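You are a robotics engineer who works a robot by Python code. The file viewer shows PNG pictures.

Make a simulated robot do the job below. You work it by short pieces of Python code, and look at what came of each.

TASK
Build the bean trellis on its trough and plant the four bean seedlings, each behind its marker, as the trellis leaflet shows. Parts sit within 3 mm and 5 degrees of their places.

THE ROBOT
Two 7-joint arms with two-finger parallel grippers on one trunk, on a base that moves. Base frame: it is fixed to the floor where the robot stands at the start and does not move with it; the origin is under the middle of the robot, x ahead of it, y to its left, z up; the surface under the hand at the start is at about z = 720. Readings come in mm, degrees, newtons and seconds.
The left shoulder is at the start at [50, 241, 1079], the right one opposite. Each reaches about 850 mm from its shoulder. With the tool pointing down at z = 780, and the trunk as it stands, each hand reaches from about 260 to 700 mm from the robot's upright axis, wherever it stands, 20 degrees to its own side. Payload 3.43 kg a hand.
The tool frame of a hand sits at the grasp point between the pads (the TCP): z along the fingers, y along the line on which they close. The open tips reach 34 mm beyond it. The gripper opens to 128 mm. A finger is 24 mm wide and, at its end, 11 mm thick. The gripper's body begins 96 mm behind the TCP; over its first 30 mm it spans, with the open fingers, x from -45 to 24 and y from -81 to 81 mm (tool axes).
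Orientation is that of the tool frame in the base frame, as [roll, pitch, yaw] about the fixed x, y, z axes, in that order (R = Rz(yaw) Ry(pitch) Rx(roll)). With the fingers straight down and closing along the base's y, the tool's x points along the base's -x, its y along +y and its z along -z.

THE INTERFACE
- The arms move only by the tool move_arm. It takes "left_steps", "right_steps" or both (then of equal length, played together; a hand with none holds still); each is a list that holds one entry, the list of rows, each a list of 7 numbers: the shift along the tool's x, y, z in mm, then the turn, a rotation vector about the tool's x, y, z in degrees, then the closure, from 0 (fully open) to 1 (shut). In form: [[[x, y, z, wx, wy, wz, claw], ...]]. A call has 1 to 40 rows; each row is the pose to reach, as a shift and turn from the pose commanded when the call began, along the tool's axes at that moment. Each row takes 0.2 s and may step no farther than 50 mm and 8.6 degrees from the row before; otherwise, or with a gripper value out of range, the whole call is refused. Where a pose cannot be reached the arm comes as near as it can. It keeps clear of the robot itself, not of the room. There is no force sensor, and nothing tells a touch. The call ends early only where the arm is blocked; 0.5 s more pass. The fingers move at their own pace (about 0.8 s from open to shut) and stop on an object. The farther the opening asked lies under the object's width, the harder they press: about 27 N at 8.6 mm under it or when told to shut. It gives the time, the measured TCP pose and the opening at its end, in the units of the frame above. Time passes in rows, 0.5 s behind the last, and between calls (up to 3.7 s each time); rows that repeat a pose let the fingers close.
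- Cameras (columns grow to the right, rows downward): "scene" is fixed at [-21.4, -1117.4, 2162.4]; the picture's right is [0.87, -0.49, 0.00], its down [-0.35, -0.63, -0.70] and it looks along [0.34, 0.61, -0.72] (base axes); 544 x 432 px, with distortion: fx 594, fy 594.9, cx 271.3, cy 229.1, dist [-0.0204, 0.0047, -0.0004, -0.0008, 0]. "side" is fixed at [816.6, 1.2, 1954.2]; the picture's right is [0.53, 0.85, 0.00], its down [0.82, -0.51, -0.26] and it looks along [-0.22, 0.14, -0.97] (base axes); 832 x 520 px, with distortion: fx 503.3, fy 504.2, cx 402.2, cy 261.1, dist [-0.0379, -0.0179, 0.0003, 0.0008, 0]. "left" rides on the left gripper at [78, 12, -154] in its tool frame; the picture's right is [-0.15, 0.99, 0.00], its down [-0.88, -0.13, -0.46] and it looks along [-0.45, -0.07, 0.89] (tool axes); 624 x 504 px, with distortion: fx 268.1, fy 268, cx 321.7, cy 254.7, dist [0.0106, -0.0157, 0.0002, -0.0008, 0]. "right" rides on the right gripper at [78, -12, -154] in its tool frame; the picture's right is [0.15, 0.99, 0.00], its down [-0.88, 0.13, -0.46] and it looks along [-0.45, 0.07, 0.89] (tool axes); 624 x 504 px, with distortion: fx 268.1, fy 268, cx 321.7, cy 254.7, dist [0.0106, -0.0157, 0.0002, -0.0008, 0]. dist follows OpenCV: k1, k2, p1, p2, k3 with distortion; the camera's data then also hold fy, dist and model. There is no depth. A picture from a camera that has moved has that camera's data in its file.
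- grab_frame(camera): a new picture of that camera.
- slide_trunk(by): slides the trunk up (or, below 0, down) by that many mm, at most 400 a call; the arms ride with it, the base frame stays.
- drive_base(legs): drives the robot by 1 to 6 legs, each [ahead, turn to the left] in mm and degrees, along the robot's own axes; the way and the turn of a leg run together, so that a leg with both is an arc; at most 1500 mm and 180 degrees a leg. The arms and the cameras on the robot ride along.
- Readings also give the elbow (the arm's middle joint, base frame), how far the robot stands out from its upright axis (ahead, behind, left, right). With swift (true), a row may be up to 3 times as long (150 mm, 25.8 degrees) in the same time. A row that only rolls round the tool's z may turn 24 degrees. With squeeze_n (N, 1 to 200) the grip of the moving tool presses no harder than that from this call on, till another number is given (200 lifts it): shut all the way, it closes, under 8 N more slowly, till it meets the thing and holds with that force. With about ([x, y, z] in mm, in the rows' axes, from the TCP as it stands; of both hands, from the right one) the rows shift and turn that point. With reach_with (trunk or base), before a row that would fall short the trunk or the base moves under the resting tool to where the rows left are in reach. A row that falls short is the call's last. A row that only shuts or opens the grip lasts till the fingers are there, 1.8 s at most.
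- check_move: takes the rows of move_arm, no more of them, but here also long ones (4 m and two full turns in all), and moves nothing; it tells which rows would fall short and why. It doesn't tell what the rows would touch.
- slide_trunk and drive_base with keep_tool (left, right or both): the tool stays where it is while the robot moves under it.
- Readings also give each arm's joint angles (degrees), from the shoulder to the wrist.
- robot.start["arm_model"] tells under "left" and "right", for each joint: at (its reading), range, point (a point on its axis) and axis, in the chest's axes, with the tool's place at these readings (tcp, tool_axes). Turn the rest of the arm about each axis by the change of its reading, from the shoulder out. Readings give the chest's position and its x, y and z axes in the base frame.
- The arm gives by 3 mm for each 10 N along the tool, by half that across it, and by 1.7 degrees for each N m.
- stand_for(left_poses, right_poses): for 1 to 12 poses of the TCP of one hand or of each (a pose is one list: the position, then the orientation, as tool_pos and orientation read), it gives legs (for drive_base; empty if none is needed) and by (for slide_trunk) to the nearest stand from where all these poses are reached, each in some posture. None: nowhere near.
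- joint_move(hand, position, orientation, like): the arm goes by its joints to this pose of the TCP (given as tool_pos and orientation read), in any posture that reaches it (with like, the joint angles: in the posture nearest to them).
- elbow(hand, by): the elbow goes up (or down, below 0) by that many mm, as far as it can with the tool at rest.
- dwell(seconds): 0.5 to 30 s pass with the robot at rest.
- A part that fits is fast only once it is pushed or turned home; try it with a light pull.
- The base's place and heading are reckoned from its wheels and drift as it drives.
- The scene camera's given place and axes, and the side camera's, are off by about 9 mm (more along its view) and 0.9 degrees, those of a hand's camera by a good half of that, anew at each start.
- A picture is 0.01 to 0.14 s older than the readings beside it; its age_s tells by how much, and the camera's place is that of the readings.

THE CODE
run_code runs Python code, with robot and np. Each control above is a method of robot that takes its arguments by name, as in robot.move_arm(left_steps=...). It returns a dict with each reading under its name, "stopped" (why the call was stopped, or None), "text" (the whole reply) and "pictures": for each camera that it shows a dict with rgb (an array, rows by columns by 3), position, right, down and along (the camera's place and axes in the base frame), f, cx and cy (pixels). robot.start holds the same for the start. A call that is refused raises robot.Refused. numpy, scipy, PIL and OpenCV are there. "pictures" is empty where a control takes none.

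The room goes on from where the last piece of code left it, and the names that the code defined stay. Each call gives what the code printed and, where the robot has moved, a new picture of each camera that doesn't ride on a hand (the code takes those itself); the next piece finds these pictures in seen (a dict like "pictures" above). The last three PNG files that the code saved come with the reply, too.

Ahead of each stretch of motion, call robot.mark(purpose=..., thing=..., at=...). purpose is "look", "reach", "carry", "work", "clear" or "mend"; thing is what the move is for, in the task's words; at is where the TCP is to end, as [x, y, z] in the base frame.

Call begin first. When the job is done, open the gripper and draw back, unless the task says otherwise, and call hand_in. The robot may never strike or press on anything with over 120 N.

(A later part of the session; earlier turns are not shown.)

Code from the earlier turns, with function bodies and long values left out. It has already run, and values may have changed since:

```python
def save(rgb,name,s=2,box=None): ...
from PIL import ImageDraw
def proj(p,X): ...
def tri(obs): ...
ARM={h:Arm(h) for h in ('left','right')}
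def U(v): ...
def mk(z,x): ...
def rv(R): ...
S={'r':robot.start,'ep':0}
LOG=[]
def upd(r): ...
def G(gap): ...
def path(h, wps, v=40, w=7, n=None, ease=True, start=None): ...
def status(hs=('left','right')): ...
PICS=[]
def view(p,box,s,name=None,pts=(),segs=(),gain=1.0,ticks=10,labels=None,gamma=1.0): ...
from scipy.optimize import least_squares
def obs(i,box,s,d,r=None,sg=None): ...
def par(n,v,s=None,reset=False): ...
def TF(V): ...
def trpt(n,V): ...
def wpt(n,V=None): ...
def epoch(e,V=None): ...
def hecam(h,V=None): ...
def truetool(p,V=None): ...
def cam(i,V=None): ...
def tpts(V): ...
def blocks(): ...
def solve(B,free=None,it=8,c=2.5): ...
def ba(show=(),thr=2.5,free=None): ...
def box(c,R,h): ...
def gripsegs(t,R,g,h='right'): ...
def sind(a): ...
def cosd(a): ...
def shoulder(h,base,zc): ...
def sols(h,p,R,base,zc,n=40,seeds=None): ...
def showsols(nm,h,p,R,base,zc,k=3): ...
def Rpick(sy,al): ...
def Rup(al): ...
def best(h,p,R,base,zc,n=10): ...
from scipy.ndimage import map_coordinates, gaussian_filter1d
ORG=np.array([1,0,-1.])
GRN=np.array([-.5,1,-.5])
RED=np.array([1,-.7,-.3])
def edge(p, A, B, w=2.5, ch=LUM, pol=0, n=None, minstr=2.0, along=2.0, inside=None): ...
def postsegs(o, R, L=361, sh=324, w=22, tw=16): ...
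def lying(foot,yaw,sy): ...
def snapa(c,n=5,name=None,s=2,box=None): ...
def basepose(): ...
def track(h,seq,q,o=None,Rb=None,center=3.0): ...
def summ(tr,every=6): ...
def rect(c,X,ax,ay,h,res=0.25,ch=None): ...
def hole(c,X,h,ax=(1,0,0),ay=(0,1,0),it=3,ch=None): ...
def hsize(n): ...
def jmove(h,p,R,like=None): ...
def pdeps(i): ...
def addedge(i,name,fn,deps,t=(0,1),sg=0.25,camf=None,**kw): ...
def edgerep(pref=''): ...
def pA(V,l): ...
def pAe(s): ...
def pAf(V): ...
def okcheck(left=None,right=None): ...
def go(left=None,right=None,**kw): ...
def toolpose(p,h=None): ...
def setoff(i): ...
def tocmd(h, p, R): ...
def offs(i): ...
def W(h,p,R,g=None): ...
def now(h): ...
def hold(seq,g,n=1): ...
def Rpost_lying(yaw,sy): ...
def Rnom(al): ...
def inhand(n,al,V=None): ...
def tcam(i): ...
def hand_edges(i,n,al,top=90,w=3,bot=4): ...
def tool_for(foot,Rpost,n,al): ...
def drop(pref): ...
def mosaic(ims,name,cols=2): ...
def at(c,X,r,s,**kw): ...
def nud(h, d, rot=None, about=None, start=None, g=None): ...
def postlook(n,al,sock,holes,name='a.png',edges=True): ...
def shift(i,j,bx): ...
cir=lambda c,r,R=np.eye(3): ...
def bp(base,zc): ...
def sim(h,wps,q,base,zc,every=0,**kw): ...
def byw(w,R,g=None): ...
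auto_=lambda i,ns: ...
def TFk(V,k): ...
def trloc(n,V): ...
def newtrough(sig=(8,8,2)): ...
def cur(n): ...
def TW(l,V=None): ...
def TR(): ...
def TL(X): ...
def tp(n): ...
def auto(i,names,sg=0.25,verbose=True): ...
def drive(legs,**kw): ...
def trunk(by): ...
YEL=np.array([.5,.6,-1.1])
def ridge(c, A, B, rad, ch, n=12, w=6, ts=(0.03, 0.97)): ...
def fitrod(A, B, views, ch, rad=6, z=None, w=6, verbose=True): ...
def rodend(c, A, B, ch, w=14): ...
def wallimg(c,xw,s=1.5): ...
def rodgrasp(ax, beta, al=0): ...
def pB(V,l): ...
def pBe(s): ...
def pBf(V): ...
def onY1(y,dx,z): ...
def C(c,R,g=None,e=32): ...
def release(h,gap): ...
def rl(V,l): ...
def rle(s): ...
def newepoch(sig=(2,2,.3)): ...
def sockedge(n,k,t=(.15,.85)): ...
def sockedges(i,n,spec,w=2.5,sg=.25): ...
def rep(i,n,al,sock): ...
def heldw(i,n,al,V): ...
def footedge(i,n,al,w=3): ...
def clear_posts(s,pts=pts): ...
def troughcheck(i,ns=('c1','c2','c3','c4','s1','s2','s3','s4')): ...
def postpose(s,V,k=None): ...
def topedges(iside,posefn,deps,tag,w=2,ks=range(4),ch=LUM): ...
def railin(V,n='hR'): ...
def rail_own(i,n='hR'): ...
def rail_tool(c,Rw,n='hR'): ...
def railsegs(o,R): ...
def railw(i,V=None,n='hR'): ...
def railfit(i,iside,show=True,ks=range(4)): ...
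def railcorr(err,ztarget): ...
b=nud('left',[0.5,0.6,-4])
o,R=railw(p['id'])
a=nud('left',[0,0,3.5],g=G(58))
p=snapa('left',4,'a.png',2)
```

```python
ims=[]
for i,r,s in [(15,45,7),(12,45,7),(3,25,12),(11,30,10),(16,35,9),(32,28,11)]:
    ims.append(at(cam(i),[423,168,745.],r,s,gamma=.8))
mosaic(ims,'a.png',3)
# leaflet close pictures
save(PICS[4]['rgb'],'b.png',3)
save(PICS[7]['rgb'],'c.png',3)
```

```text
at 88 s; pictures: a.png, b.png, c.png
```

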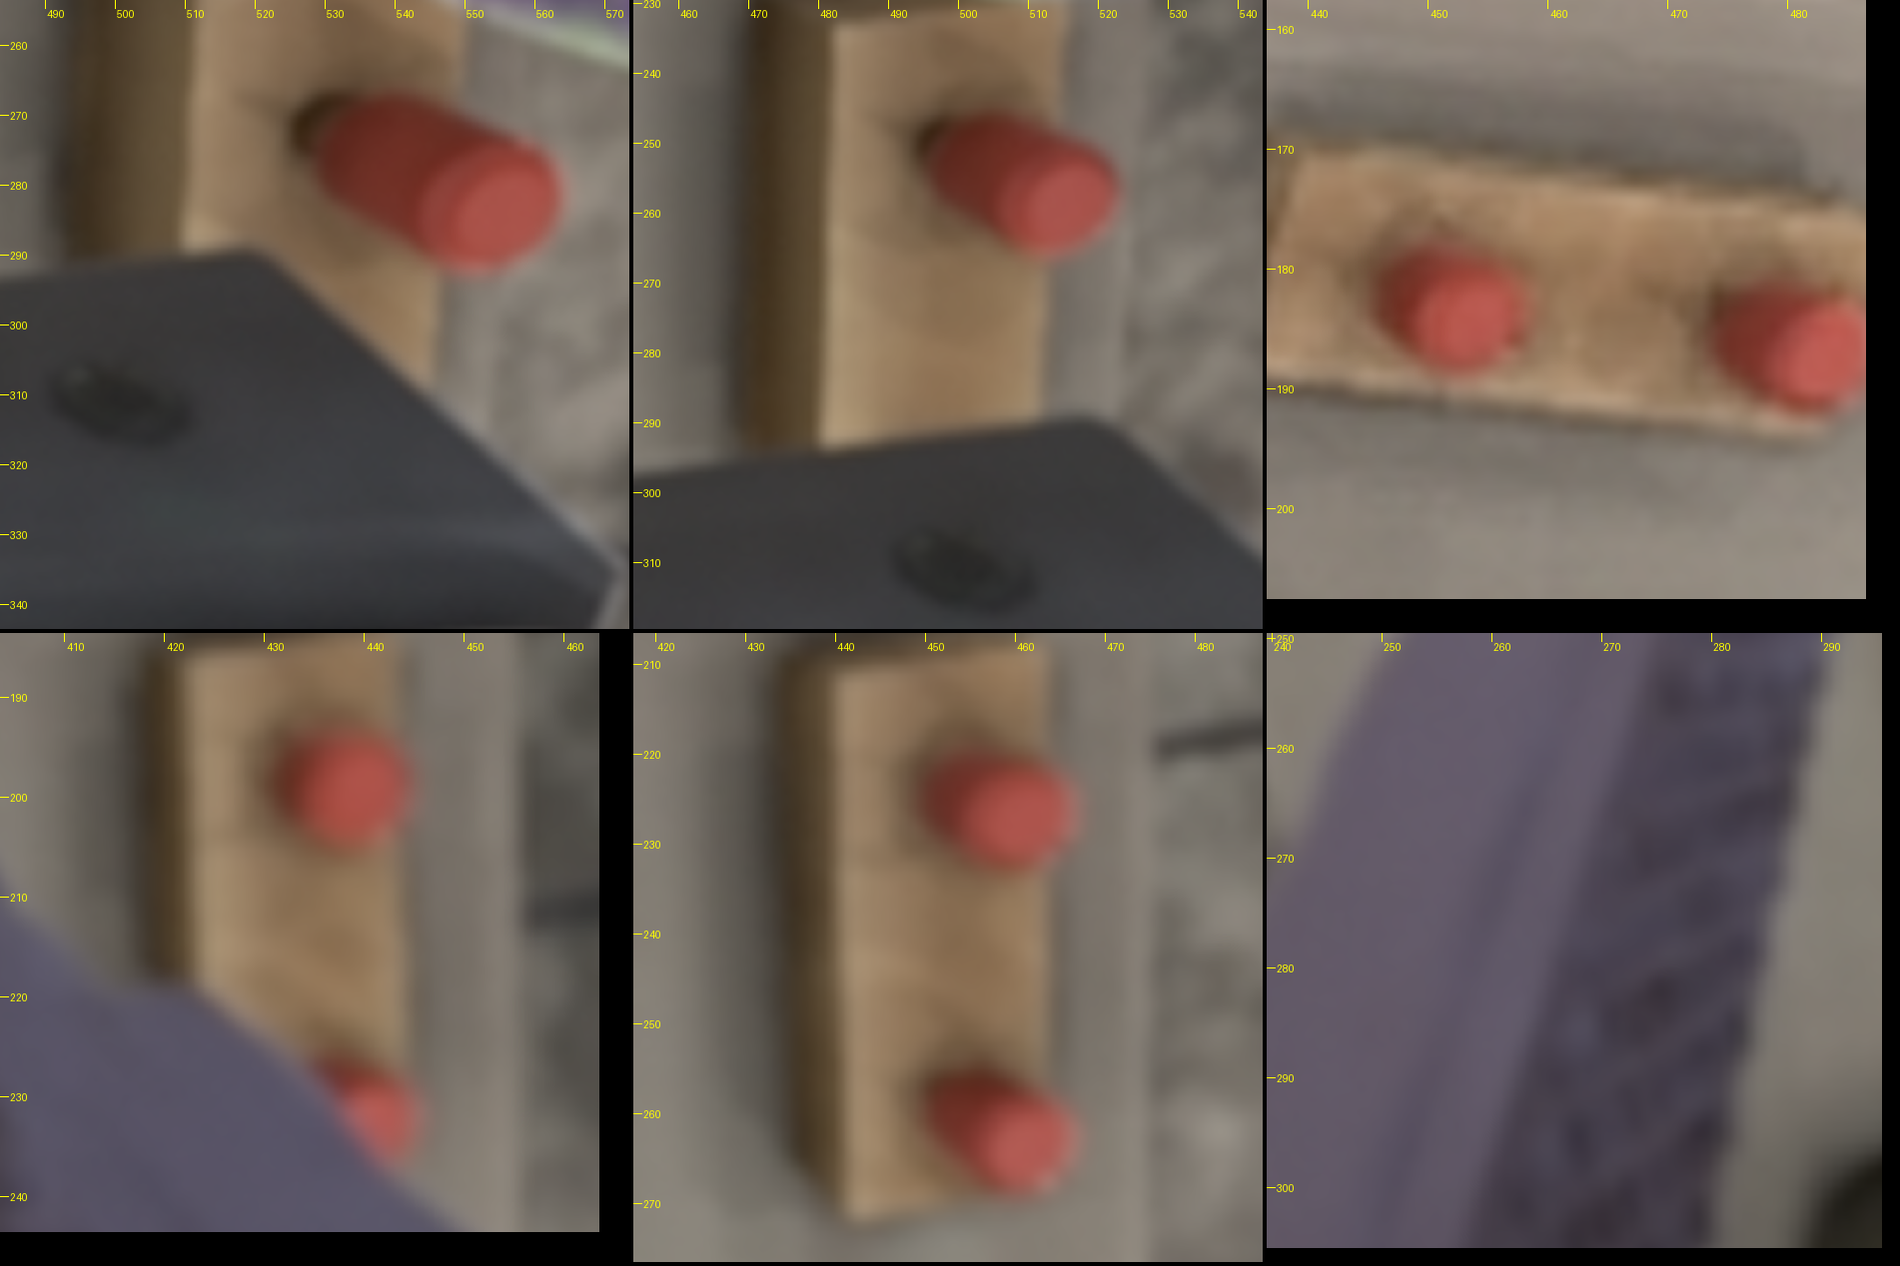

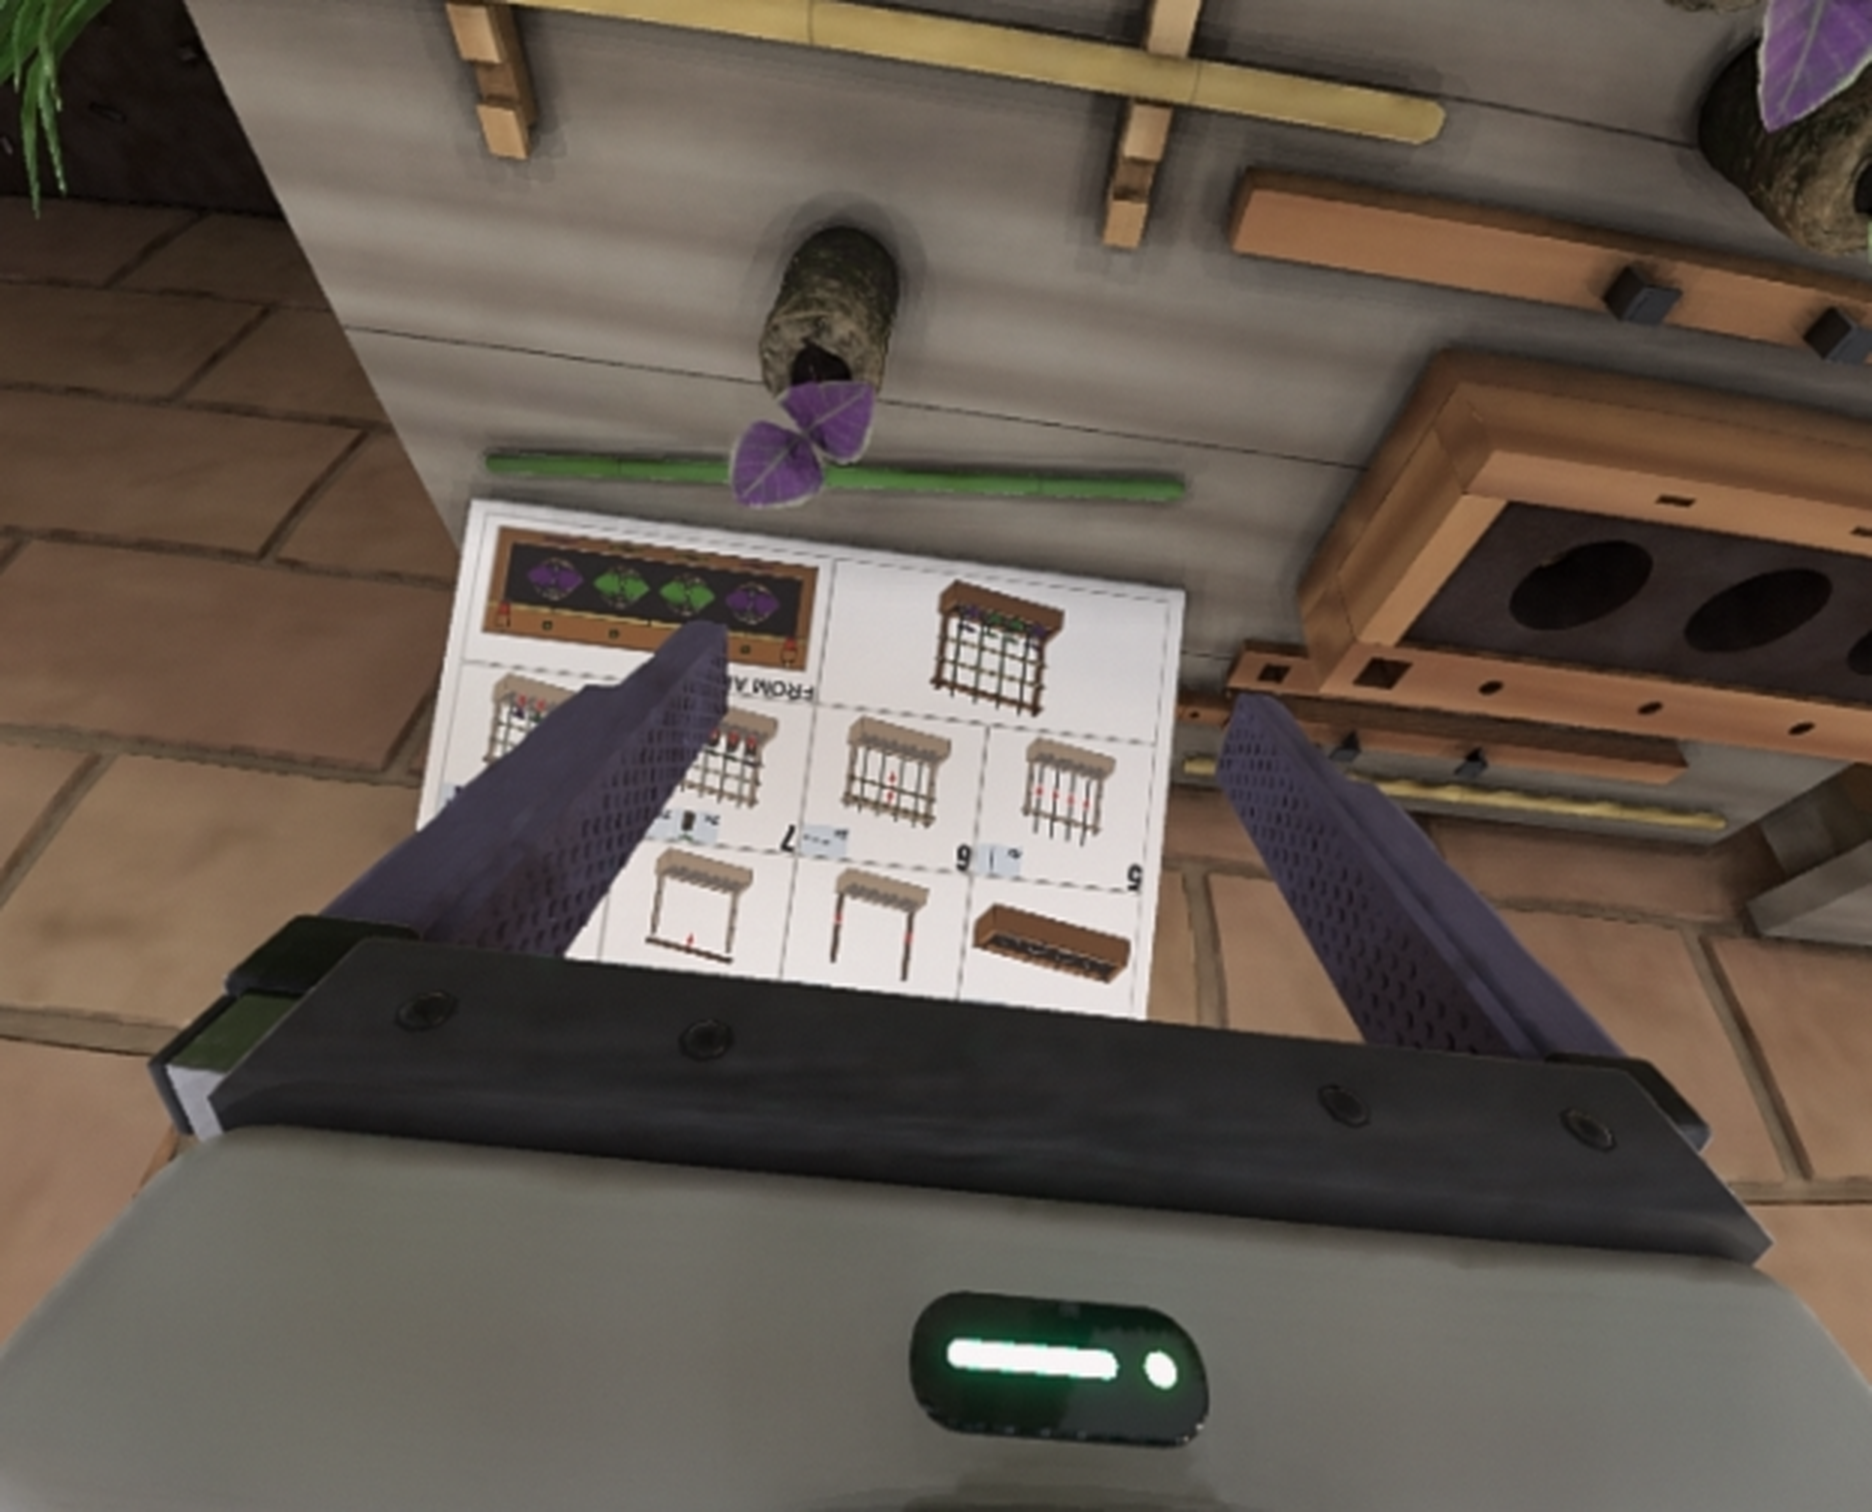

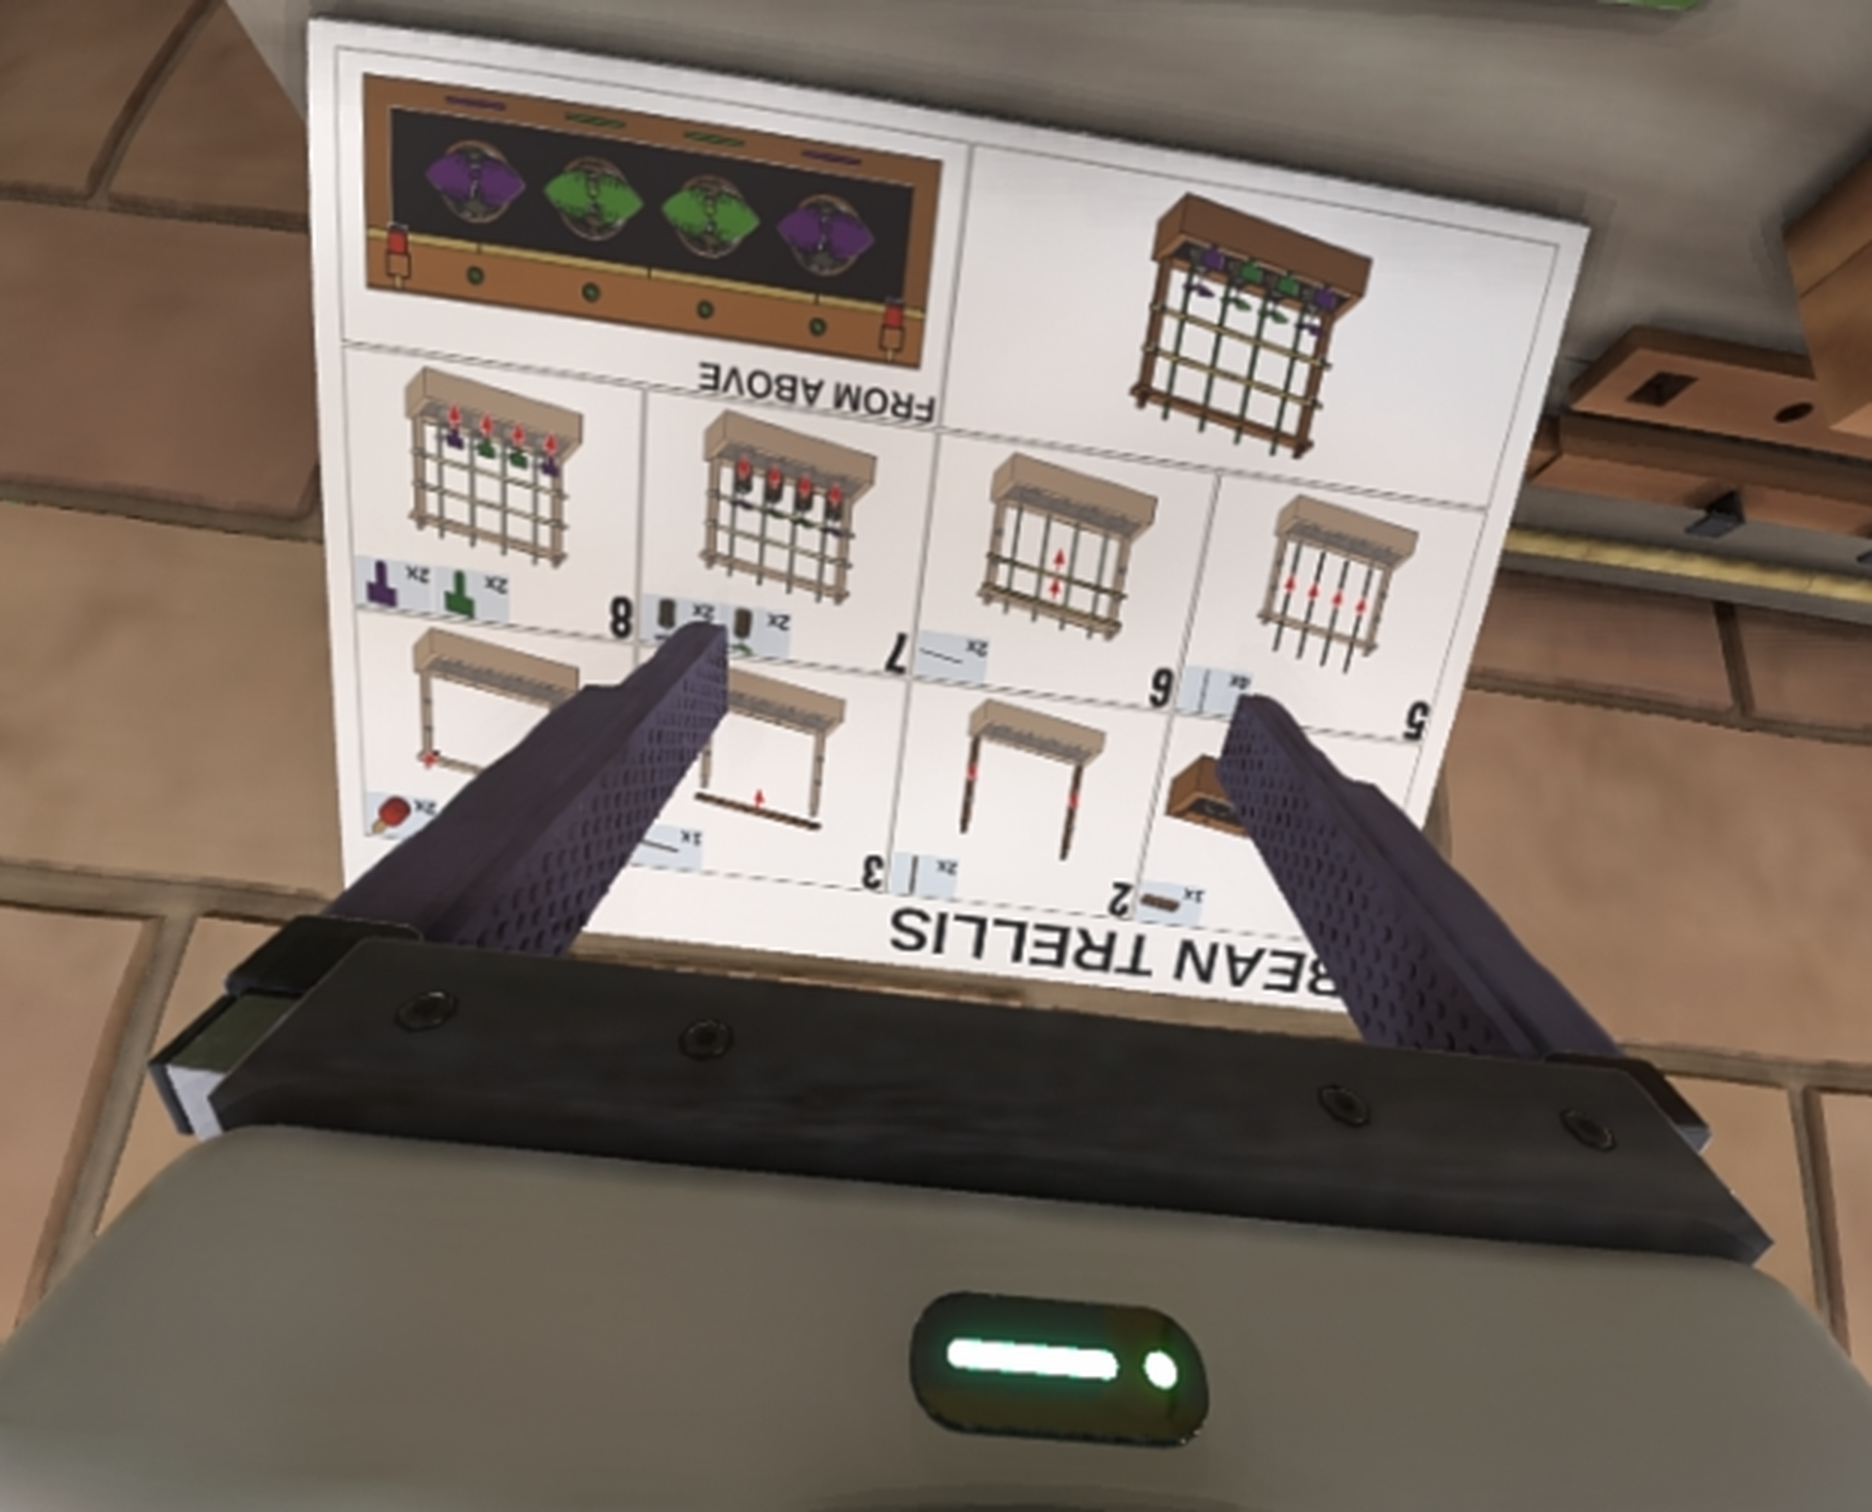

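```python
from scipy.spatial import ConvexHull
print(RED,GRN,YEL,ORG)
def cylpts(c,ax,prof,n=48):
    # prof: list of (s along ax, radius)
    ax=U(ax); e1=U(np.cross(ax,[0,0,1.] if abs(ax[2])<.9 else [0,1.,0])); e2=np.cross(ax,e1); a=np.linspace(0,2*np.pi,n,endpoint=False)
    return np.concatenate([np.asarray(c)+s*ax+r*(np.cos(a)[:,None]*e1+np.sin(a)[:,None]*e2) for s,r in prof])
def hull(c,P):
    uv=proj(c,P); h=ConvexHull(uv); return uv[h.vertices],h.equations
def hsamp(c,P,ch,w=3,n=28,minstr=1.5,mask=None):
    V,E=hull(c,P); img=np.asarray(c['rgb'],np.float32)@np.asarray(ch,np.float32); Vc=np.r_[V,V[:1]]; L=np.r_[0,np.cumsum(np.linalg.norm(np.diff(Vc,axis=0),axis=1))]; out=[]
    for t in np.linspace(0,L[-1],n,endpoint=False):
        uv=np.array([np.interp(t,L,Vc[:,0]),np.interp(t,L,Vc[:,1])]); nn=E[(E[:,:2]@uv+E[:,2]).argmax(),:2]; d=np.array([-nn[1],nn[0]])
        if mask is not None and not mask(uv): continue
        s=np.arange(-w-2,w+2.01,.25); q=uv+s[:,None,None]*nn+np.linspace(-.7,.7,3)[None,:,None]*d
        v=map_coordinates(img,[q[...,1],q[...,0]],order=1,mode='nearest').mean(1); g=-np.gradient(gaussian_filter1d(v,2),.25); m=np.abs(s)<=w; k=np.argmax(np.where(m,g,-1e9))
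        if g[k]<minstr or abs(s[k])>=w-.01: continue
        out.append(uv+nn*(s[k]+.125*np.clip((g[k-1]-g[k+1])/(g[k-1]-2*g[k]+g[k+1]-1e-9),-2,2)))
    return np.array(out).reshape(-1,2)
def hres(c,P,sm):
    V,E=hull(c,P); return (sm@E[:,:2].T+E[:,2]).max(1) if len(sm) else np.zeros(0)
def hfit(fn,x0,views,ch,prior=None,ws=(3,2),verbose=True,n=28,masks={}):
    # fn(x)-> list of point sets ; views: list of (camera, [indices])
    x=np.array(x0,float); x0=x.copy(); prior=np.full(len(x),50.) if prior is None else np.array(prior,float)
    for w in ws:
        P=fn(x); sm=[(c,k,hsamp(c,P[k],ch,w,n,mask=masks.get(c.get('id')))) for c,ks in views for k in ks]
        def res(x):
            P=fn(x); return np.r_[np.concatenate([hres(c,P[k],s) for c,k,s in sm]),(x-x0)/prior*.4]
        x=least_squares(res,x,loss='soft_l1',f_scale=.4,diff_step=None,x_scale=1.).x
    if verbose:
        P=fn(x)
        for c,k,s in sm: r=hres(c,P[k],s); print('  view',c.get('id'),k,len(s),'mean %.2f sd %.2f'%((r.mean(),r.std()) if len(r) else (0,0)))
    return x,sm
def hdraw(c,P,X,r,s,sm=(),**kw):
    u,v=proj(c,X); b=(u-r,v-r,u+r,v+r); im=view(c,b,s,**kw); x0,y0=int(round(b[0])),int(round(b[1])); d=ImageDraw.Draw(im,'RGBA'); f=lambda uv:((uv[0]-x0+0.5)*s-0.5,(uv[1]-y0+0.5)*s-0.5)
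    for p in P: V,E=hull(c,p); d.line([f(q) for q in np.r_[V,V[:1]]],fill=(0,255,255,150))
    for q in sm: a,b_=f(q); d.ellipse([a-1.5,b_-1.5,a+1.5,b_+1.5],fill=(255,255,0,255))
    return im
RC=np.array([.55,-1,0])
def pins(x): return [cylpts([x[2*k],x[2*k+1],x[4]],[0,0,-1],[(0,x[5]-1.5),(1.5,x[5]),(x[6],x[5])]) for k in (0,1)]
vs=[(cam(15),[0]),(cam(12),[0]),(cam(3),[0,1]),(cam(11),[0]),(cam(16),[0,1]),(cam(2),[0,1]),(cam(10),[0,1]),(cam(5),[0,1]),(cam(74),[1])]
x,sm=hfit(pins,[423.5,145.4,422.3,191.3,761.5,7,18],vs,RC); print(x); PINX=x
mosaic([hdraw(c,pins(x),[423,150 if c['id'] in(15,12) else 168,750.],r,300/r,np.concatenate([s for cc,k,s in sm if cc is c])) for (c,ks),r in zip(vs,(30,28,25,28,32,25,28,20,22))],'a.png',3)
```

```text
[ 1.  -0.7 -0.3] [-0.5  1.  -0.5] [ 0.5  0.6 -1.1] [ 1.  0. -1.]
  view 15 0 25 mean 0.18 sd 0.52
  view 12 0 26 mean 0.05 sd 0.49
  view 3 0 28 mean -0.01 sd 0.25
  view 3 1 28 mean 0.15 sd 0.44
  view 11 0 28 mean -0.14 sd 0.26
  view 16 0 28 mean -0.05 sd 0.28
  view 16 1 28 mean 0.03 sd 0.32
  view 2 0 28 mean -0.10 sd 0.28
  view 2 1 28 mean -0.04 sd 0.12
  view 10 0 24 mean 0.20 sd 0.66
  view 10 1 28 mean 0.11 sd 0.44
  view 5 0 28 mean 0.00 sd 0.32
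  view 5 1 28 mean 0.01 sd 0.23
  view 74 1 28 mean -0.12 sd 0.39
[423.21 145.6  421.94 190.38 765.76   6.6   15.18]
at 88 s; pictures: a.png
```

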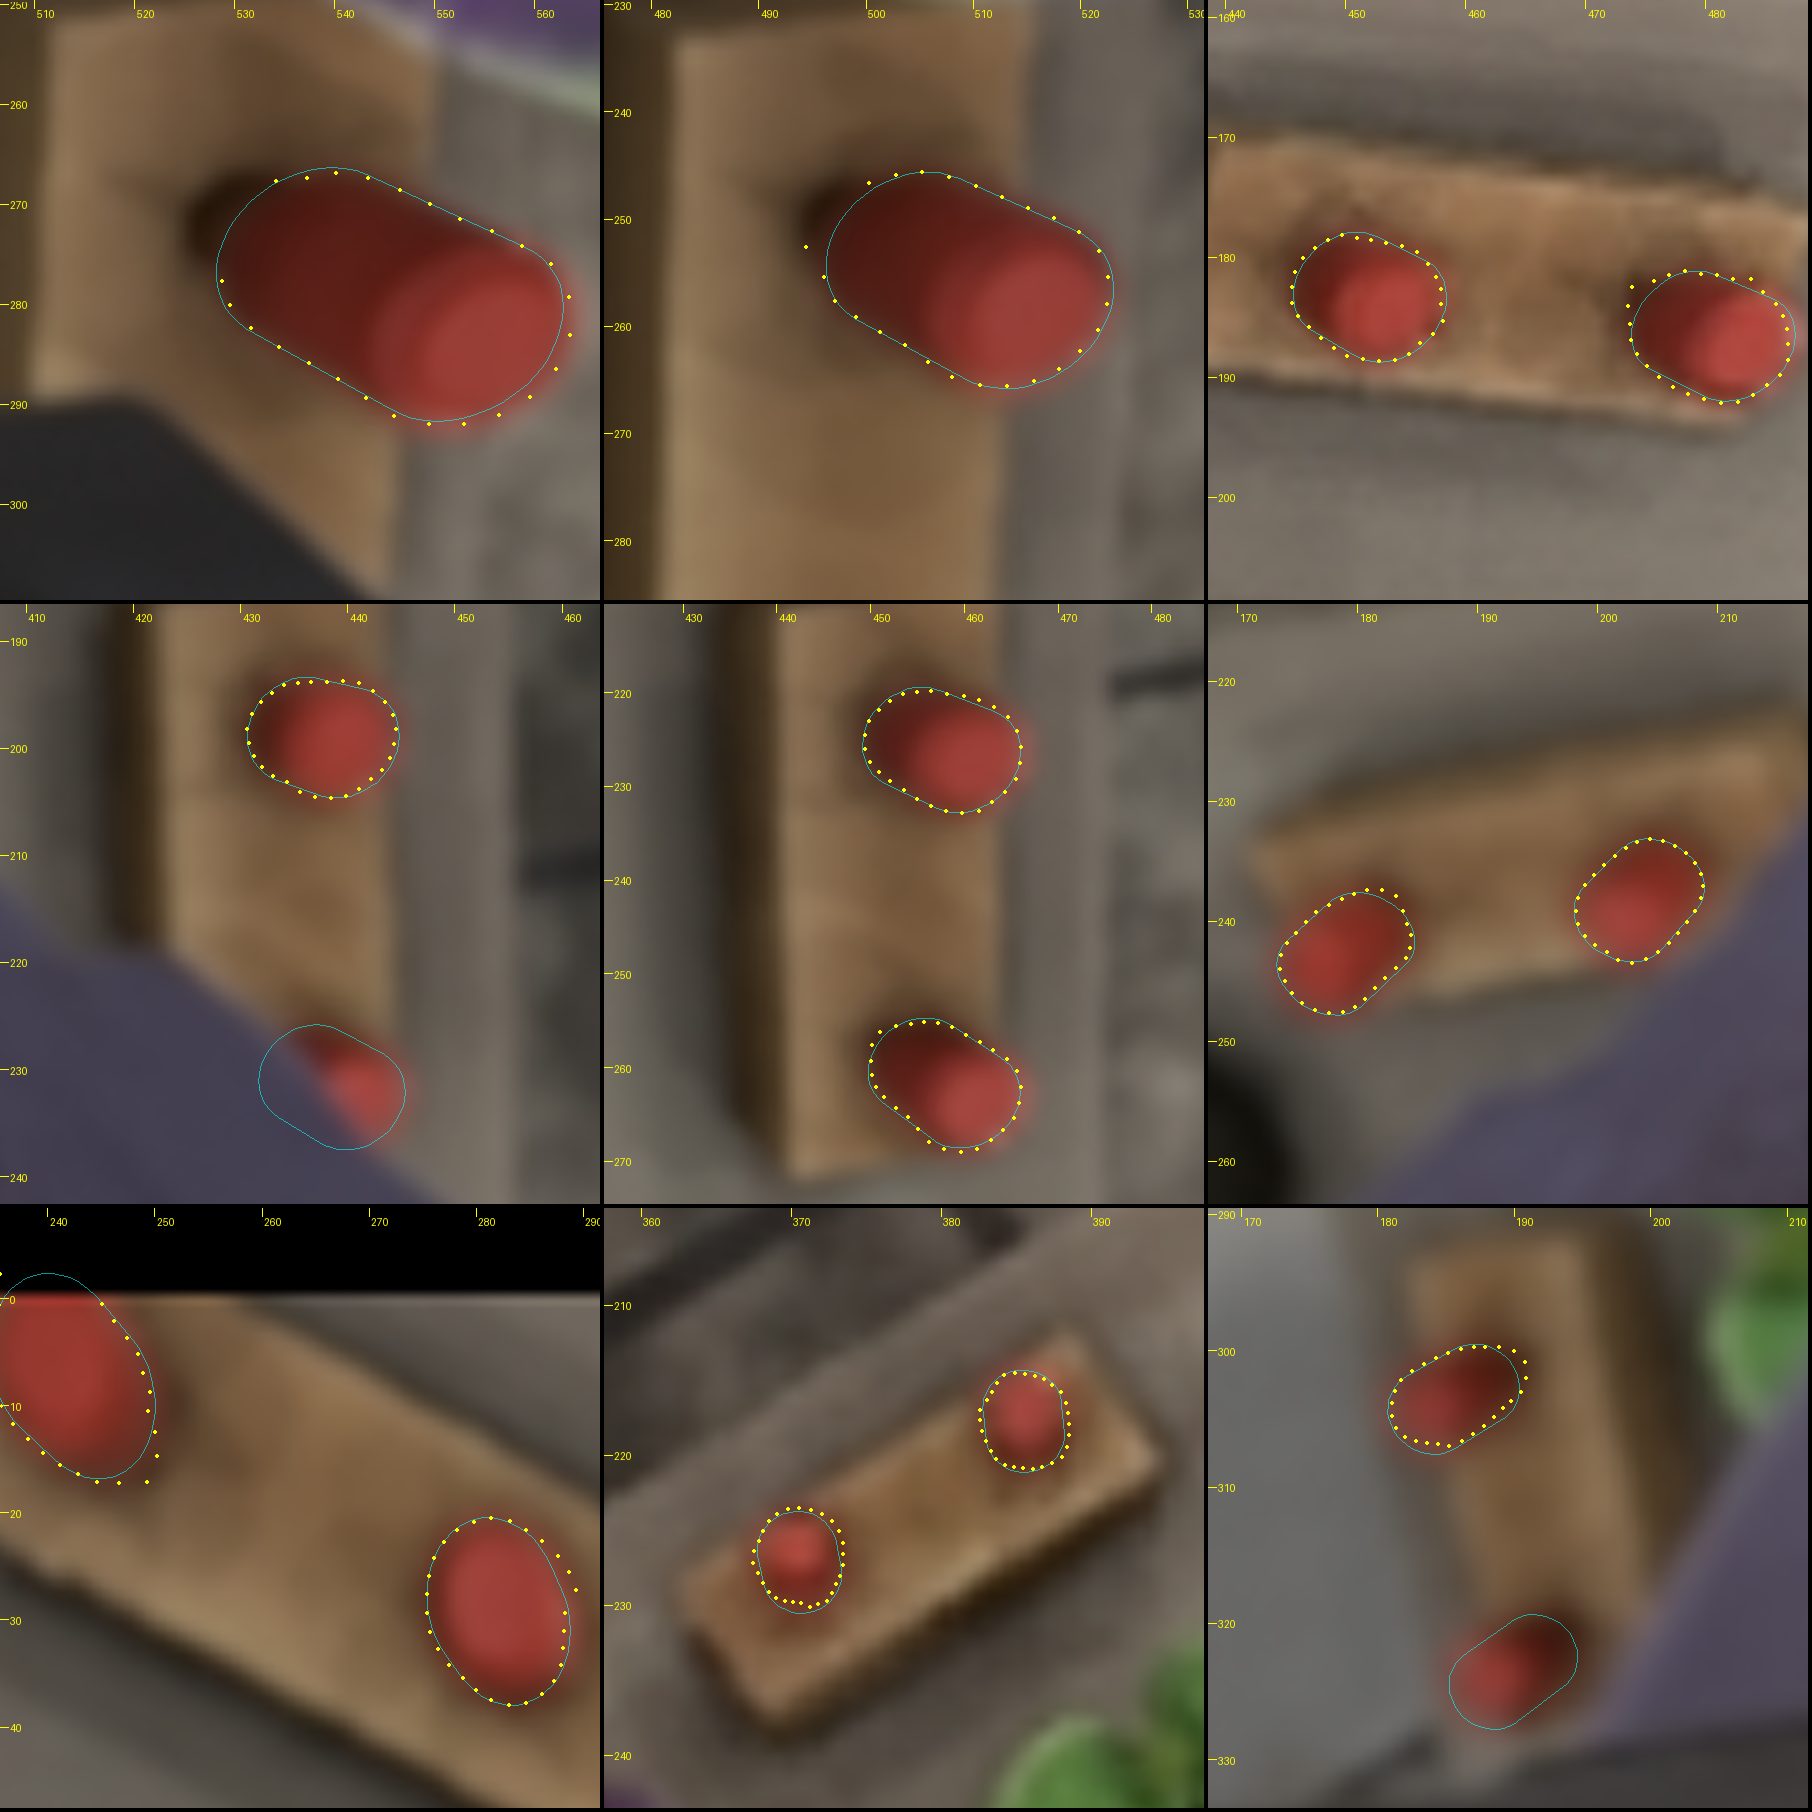

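```python
print(ARM['left'].rng.T, ARM['right'].rng.T)
RT=TR(); print(RT)
q0=np.array(S['r']['left_joint angles'])
def stand(d,turn=0):
    x,y,_=S['r']['chest position']; h=S['r']['robot x, y, heading'][2]; m=h+turn/2
    return (x+d*cosd(m),y+d*sind(m),h+turn)
def simw(h,wps,q,base,zc,names=None,**kw):
    o,Rb=bp(base,zc); q=np.array(q,float)
    for k,wp in enumerate(wps):
        p,R=ARM[h].fk(q); seq=path(h,[(a,b,0) for a,b in (wp if isinstance(wp,list) else [wp])],start=(o+Rb@p,Rb@R,0),ease=False)
        tr=track(h,seq,q,o,Rb); q=tr[-1][0]; Q=np.array([t[0] for t in tr])
        print('  %-8s err %5.1f marg %3.0f'%(names[k] if names else k,max(t[1] for t in tr),min(t[3] for t in tr)),q.round(),'elb',tr[-1][2].round(),'|q6|min %.0f'%np.abs(Q[:,5]).min())
    return q
hL=TW([-8,195,302.8]); hR_=TW([-8,-195,302.8]); print(hL,hR_)
ex=RT[:,0]; ey=RT[:,1]; ez=np.array([0,0,1.])
for d in (-110,):
  base=stand(d); print(base)
  for up in (1,-1):
    Rp=mk(-ez,ex*up); Ri=mk(ex,ez*up)
    print('camera', 'above' if up>0 else 'below')
    wps=[(np.array([422,190,860.]),Rp),(np.array([422,190,786.]),Rp),(np.array([422,190,860.]),Rp),(hL-ex*90,Ri),(hL-ex*36,Ri),(hL-ex*90,Ri),(np.array([423,145,860.]),Rp),(np.array([423,145,786.]),Rp),(np.array([423,145,860.]),Rp),(hR_-ex*90,Ri),(hR_-ex*36,Ri)]
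    simw('left',wps,q0,base,1224)
```

```text
[[ -66.  -23. -147.    2. -164. -115. -172.]
 [ 170.  147.  147.  144.  164.  115.  172.]] [[ -66.  -23. -147.    2. -164. -115. -172.]
 [ 170.  147.  147.  144.  164.  115.  172.]]
[[ 1.   -0.04  0.  ]
 [ 0.04  1.    0.  ]
 [ 0.    0.    1.  ]]
[ 723.66  525.16 1102.54] [ 739.69  135.49 1102.54]
(np.float64(112.0051311668161), np.float64(34.12304490826358), -9.8)
camera above
  0        err   0.2 marg   8 [  81.   57. -112.  136.   64.  -74.  -83.] elb [ 425.  477. 1186.] |q6|min 74
  1        err   0.2 marg  12 [  68.   53. -112.  127.   53.  -69.  -84.] elb [ 423.  466. 1142.] |q6|min 69
  2        err   0.2 marg   8 [  73.   58. -103.  136.   63.  -78.  -85.] elb [ 415.  482. 1167.] |q6|min 73
  3        err  37.0 marg   2 [ 137.  138. -132.  120.   39.  -12. -161.] elb [ 101.  503. 1054.] |q6|min 12
  4        err   0.1 marg   6 [ 149.  132. -141.  112.   32.  -14. -156.] elb [ 156.  515. 1048.] |q6|min 13
  5        err   0.1 marg  11 [ 135.  136. -132.  120.   31.  -11. -152.] elb [ 100.  509. 1064.] |q6|min 11
  6        err  43.0 marg   2 [ 101.   36. -133.  133.   71.  -58.  -69.] elb [ 484.  388. 1262.] |q6|min 20
  7        err   0.0 marg  14 [  87.   34. -133.  124.   59.  -56.  -68.] elb [ 489.  379. 1199.] |q6|min 56
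  8        err   0.0 marg  11 [  95.   40. -126.  133.   70.  -64.  -72.] elb [ 478.  406. 1235.] |q6|min 60
  9        err   8.2 marg   2 [ 109.   24. -139.  133.    5. -111.  -45.] elb [ 495.  328. 1306.] |q6|min 69
  10       err   0.0 marg   9 [ 109.   28. -137.  124.    2. -100.  -49.] elb [ 491.  350. 1300.] |q6|min 100
camera below
  0        err   0.2 marg   8 [  80.   57. -111.  136.   64.  -74.   96.] elb [ 424.  477. 1185.] |q6|min 74
  1        err   0.2 marg  12 [  68.   53. -112.  127.   53.  -69.   96.] elb [ 423.  466. 1141.] |q6|min 69
  2        err   0.2 marg   8 [  73.   58. -103.  136.   63.  -78.   94.] elb [ 414.  483. 1166.] |q6|min 74
  3        err  37.0 marg   2 [ 137.  138. -132.  120.   39.  -12.   19.] elb [ 101.  503. 1054.] |q6|min 12
  4        err   0.1 marg   6 [ 149.  132. -141.  112.   32.  -14.   24.] elb [ 156.  515. 1048.] |q6|min 13
  5        err   0.1 marg  11 [ 135.  136. -132.  120.   31.  -11.   28.] elb [ 100.  509. 1064.] |q6|min 11
  6        err  43.0 marg   2 [ 101.   36. -133.  133.   71.  -58.  111.] elb [ 484.  388. 1262.] |q6|min 20
  7        err   0.0 marg  14 [  87.   34. -133.  124.   59.  -56.  112.] elb [ 489.  379. 1199.] |q6|min 56
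  8        err   0.0 marg  11 [  95.   40. -126.  133.   70.  -64.  108.] elb [ 478.  406. 1235.] |q6|min 60
  9        err   8.2 marg   2 [ 109.   24. -139.  133.    5. -111.  135.] elb [ 495.  328. 1306.] |q6|min 69
  10       err   0.0 marg   9 [ 109.   28. -137.  124.    1. -100.  131.] elb [ 491.  350. 1300.] |q6|min 100
at 88 s; pictures: none, as the robot has not moved
```

```python
p=snapa('side',8); iS=p['id']; p=snapa('scene',6); iC=p['id']; print(iS,iC)
ims=[at(cam(iS),[480,290,790.],70,6.5),at(cam(74),[480,290,790.],70,6.5),at(cam(36),[480,290,790.],90,5),at(cam(32),[480,290,790.],100,4.5)]
mosaic(ims,'a.png',2)
for i in range(len(PICS)):
    c=cam(i)
    if PICS[i]['cam'] in('left','right'):
        o=[]
        for n,X in dict(P1=[465,78,800],G1=[530,229,800],G2=[496,291,800],P2=[637,-152,800],M=[412,380,770]).items():
            uv=proj(c,X)
            if 20<uv[0]<604 and 20<uv[1]<290: o.append((n,uv.round().tolist(),int(np.linalg.norm(c['position']-X))))
        if o: print(i,PICS[i]['cam'],o)
```

```text
75 76
2 left [('P1', [139.0, 281.0], 550), ('G2', [267.0, 279.0], 465), ('M', [310.0, 219.0], 440)]
3 right [('P1', [409.0, 213.0], 408), ('G1', [490.0, 265.0], 498), ('G2', [538.0, 250.0], 527)]
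4 right [('P2', [279.0, 127.0], 349)]
10 left [('G1', [275.0, 147.0], 347), ('G2', [335.0, 144.0], 344), ('M', [430.0, 107.0], 395)]
11 left [('P1', [414.0, 147.0], 336), ('G1', [366.0, 278.0], 352)]
12 left [('P1', [493.0, 182.0], 200)]
15 left [('P1', [541.0, 193.0], 166)]
16 left [('P1', [435.0, 172.0], 290)]
32 left [('G1', [333.0, 242.0], 393), ('G2', [302.0, 207.0], 365), ('M', [218.0, 147.0], 379)]
33 right [('P2', [398.0, 153.0], 474)]
36 left [('G1', [131.0, 271.0], 415), ('G2', [67.0, 240.0], 423)]
37 right [('P2', [539.0, 32.0], 377)]
43 left [('P2', [408.0, 284.0], 213)]
61 left [('G1', [234.0, 280.0], 595), ('G2', [213.0, 253.0], 601), ('M', [175.0, 215.0], 667)]
64 left [('G1', [233.0, 281.0], 587), ('G2', [212.0, 254.0], 593), ('M', [173.0, 215.0], 659)]
67 left [('G1', [232.0, 282.0], 582), ('G2', [210.0, 254.0], 587), ('M', [171.0, 215.0], 654)]
70 left [('G1', [225.0, 286.0], 552), ('G2', [202.0, 257.0], 559), ('M', [161.0, 215.0], 626)]
73 left [('G1', [225.0, 286.0], 552), ('G2', [202.0, 256.0], 558), ('M', [161.0, 214.0], 626)]
74 left [('G1', [224.0, 286.0], 551), ('G2', [201.0, 256.0], 558), ('M', [160.0, 214.0], 626)]
at 88 s; pictures: a.png
```

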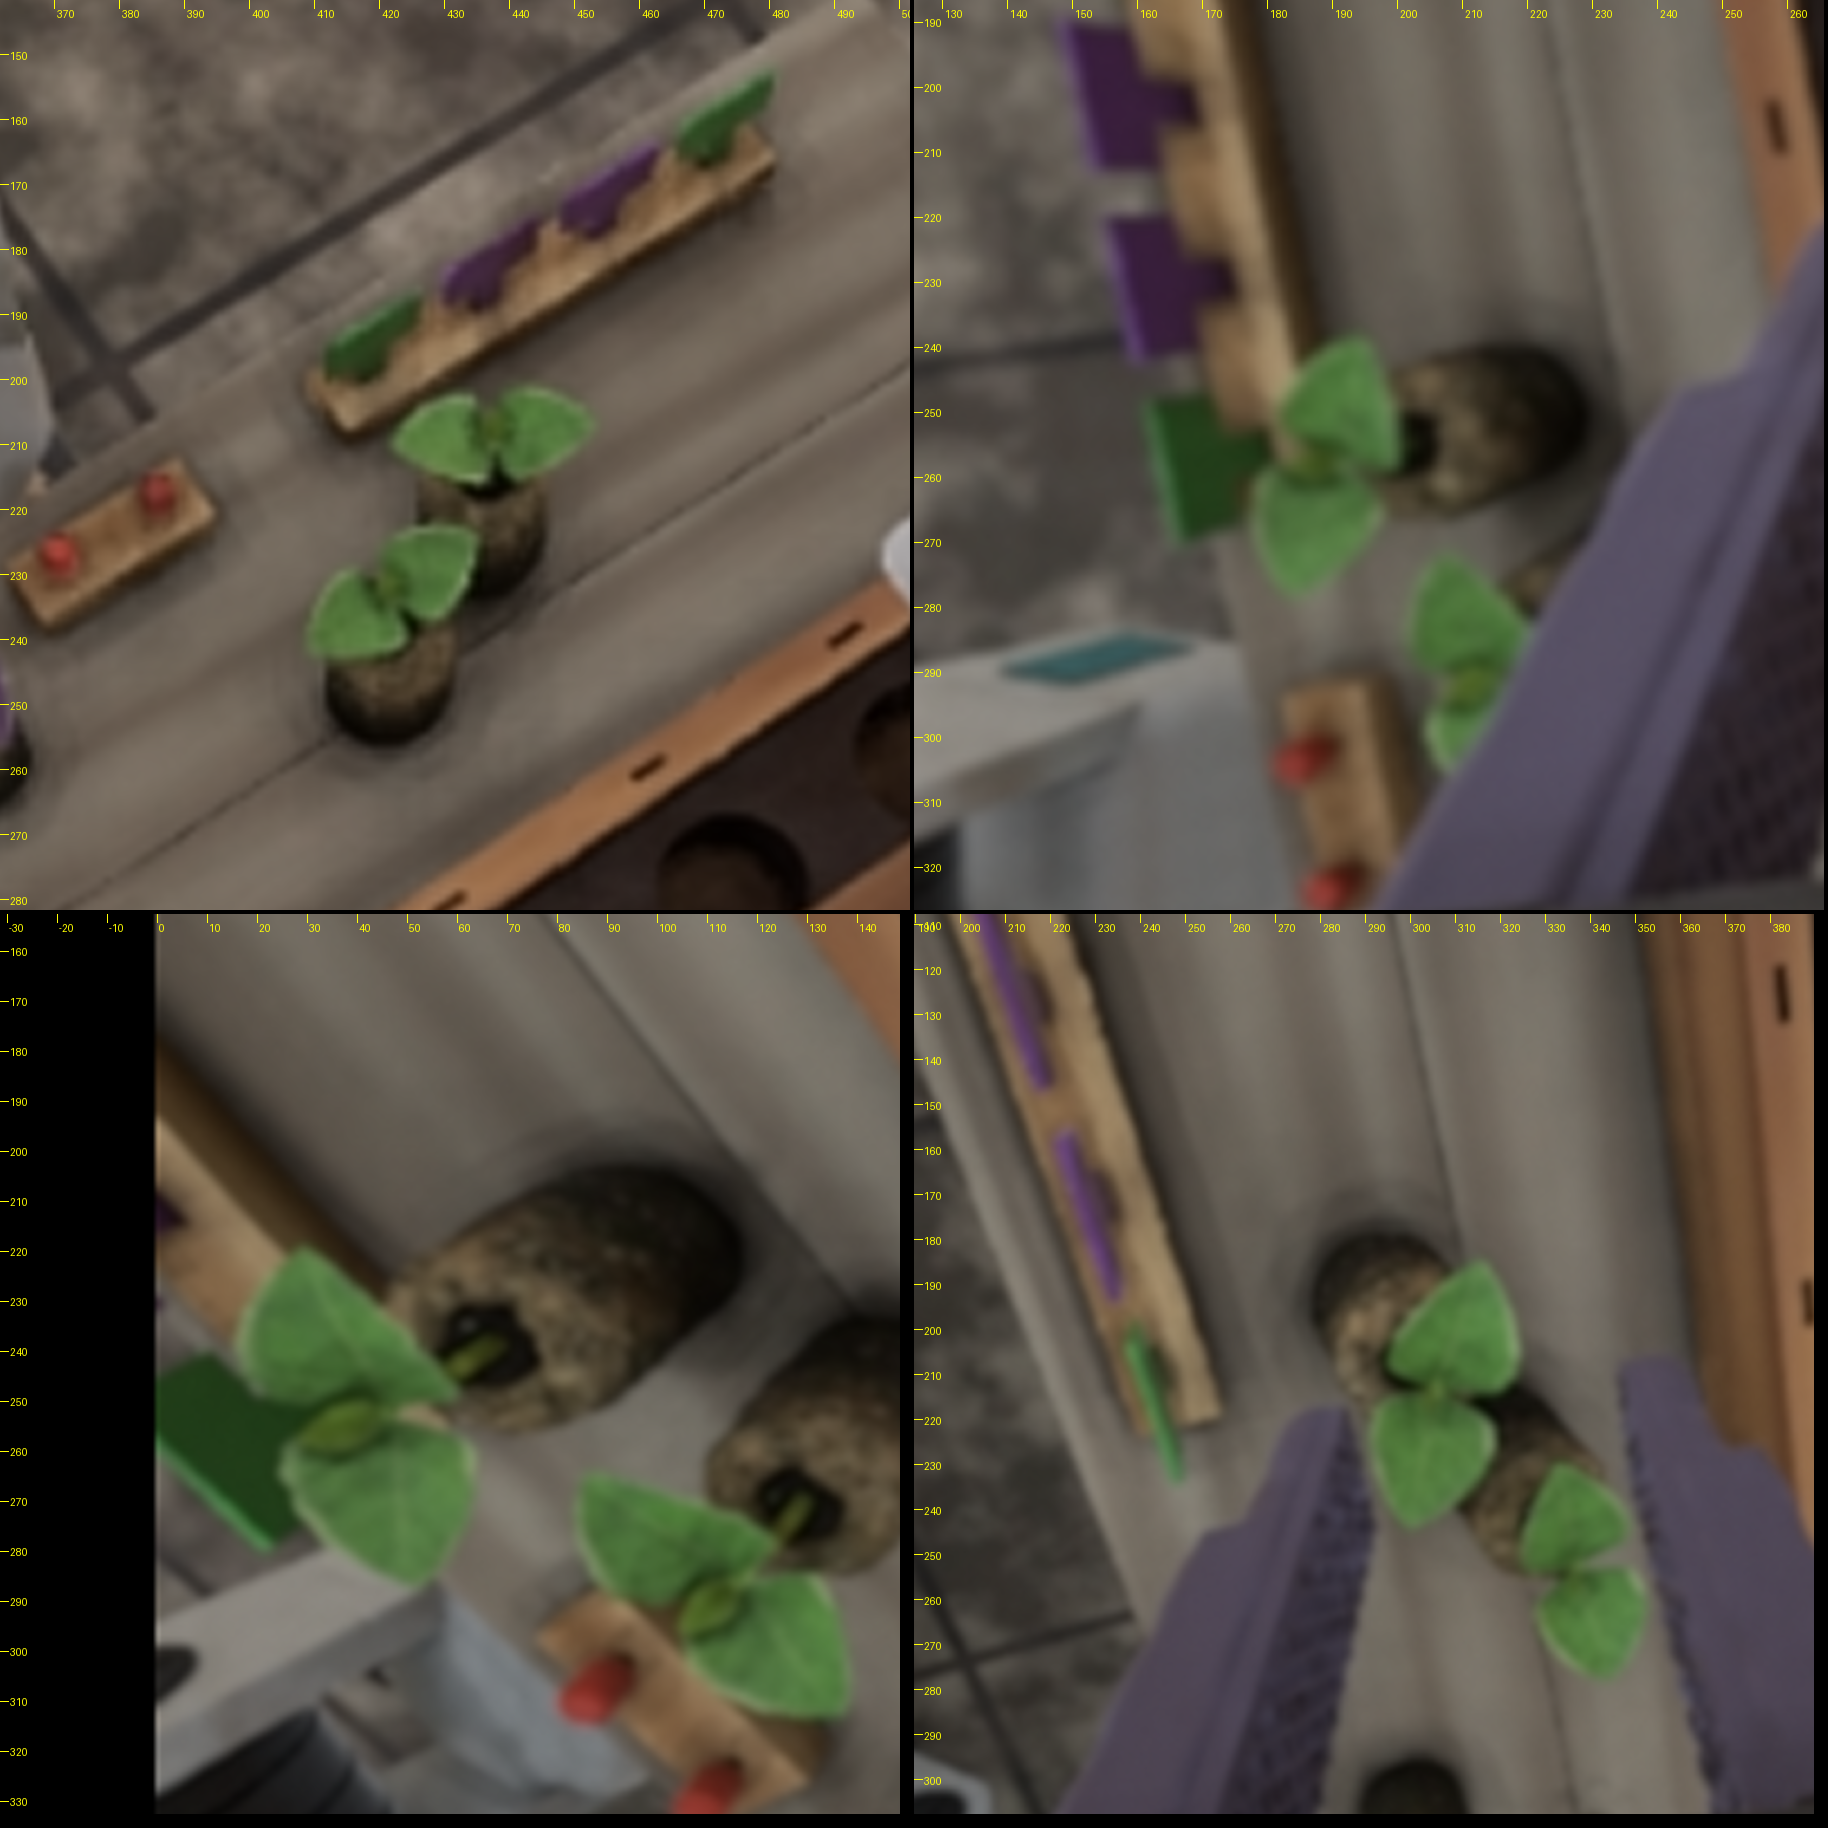

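```python
T=lambda *o:tri([(cam(i),np.array(uv,float)) for i,uv in o])
LT={}
LT['G2']=[T((75,(453.4,206.9)),(74,(194,238.6)),(36,(29,219.2)),(32,(315.3,184.7))),T((75,(422,209.5)),(74,(184.8,277.7)),(36,(51.6,286.4)),(32,(300.4,244)))]
LT['G1']=[T((75,(434.5,223.1)),(36,(85.2,265.2)),(32,(333.3,229.8))),T((75,(409.2,242)),(36,(138,312.6)),(32,(342.9,277.6)))]
for k,v in LT.items(): print(k,v)
ims=[at(cam(75),[465,78,800.],35,8.5),at(cam(16),[465,78,800.],75,4),at(cam(3),[465,78,800.],60,5),at(cam(75),[637,-152,800.],35,8.5),at(cam(4),[637,-152,800.],60,5),at(cam(33),[637,-152,800.],50,6),
 at(cam(32),[412,380,770.],100,3),at(cam(2),[412,380,770.],75,4),at(cam(10),[412,380,770.],100,3)]
mosaic(ims,'a.png',3)
```

```text
G2 [(array([511.05, 326.29, 841.98]), [array([-0.2, -0.3]), array([ 0.2, -0.1]), array([0.3, 0.3]), array([ 0.3, -0.4])]), (array([479.42, 259.53, 842.3 ]), [array([0.1, 0.6]), array([-1.3,  0.5]), array([ 0.4, -0. ]), array([-0., -1.])])]
G1 [(array([522.85, 266.46, 843.87]), [array([0.2, 0.1]), array([-0.1,  0.1]), array([-0.3,  0.2])]), (array([528.31, 191.5 , 840.72]), [array([-0.5, -0.1]), array([-0.5, -0.4]), array([ 0.6, -0.3])])]
at 88 s; pictures: a.png
```

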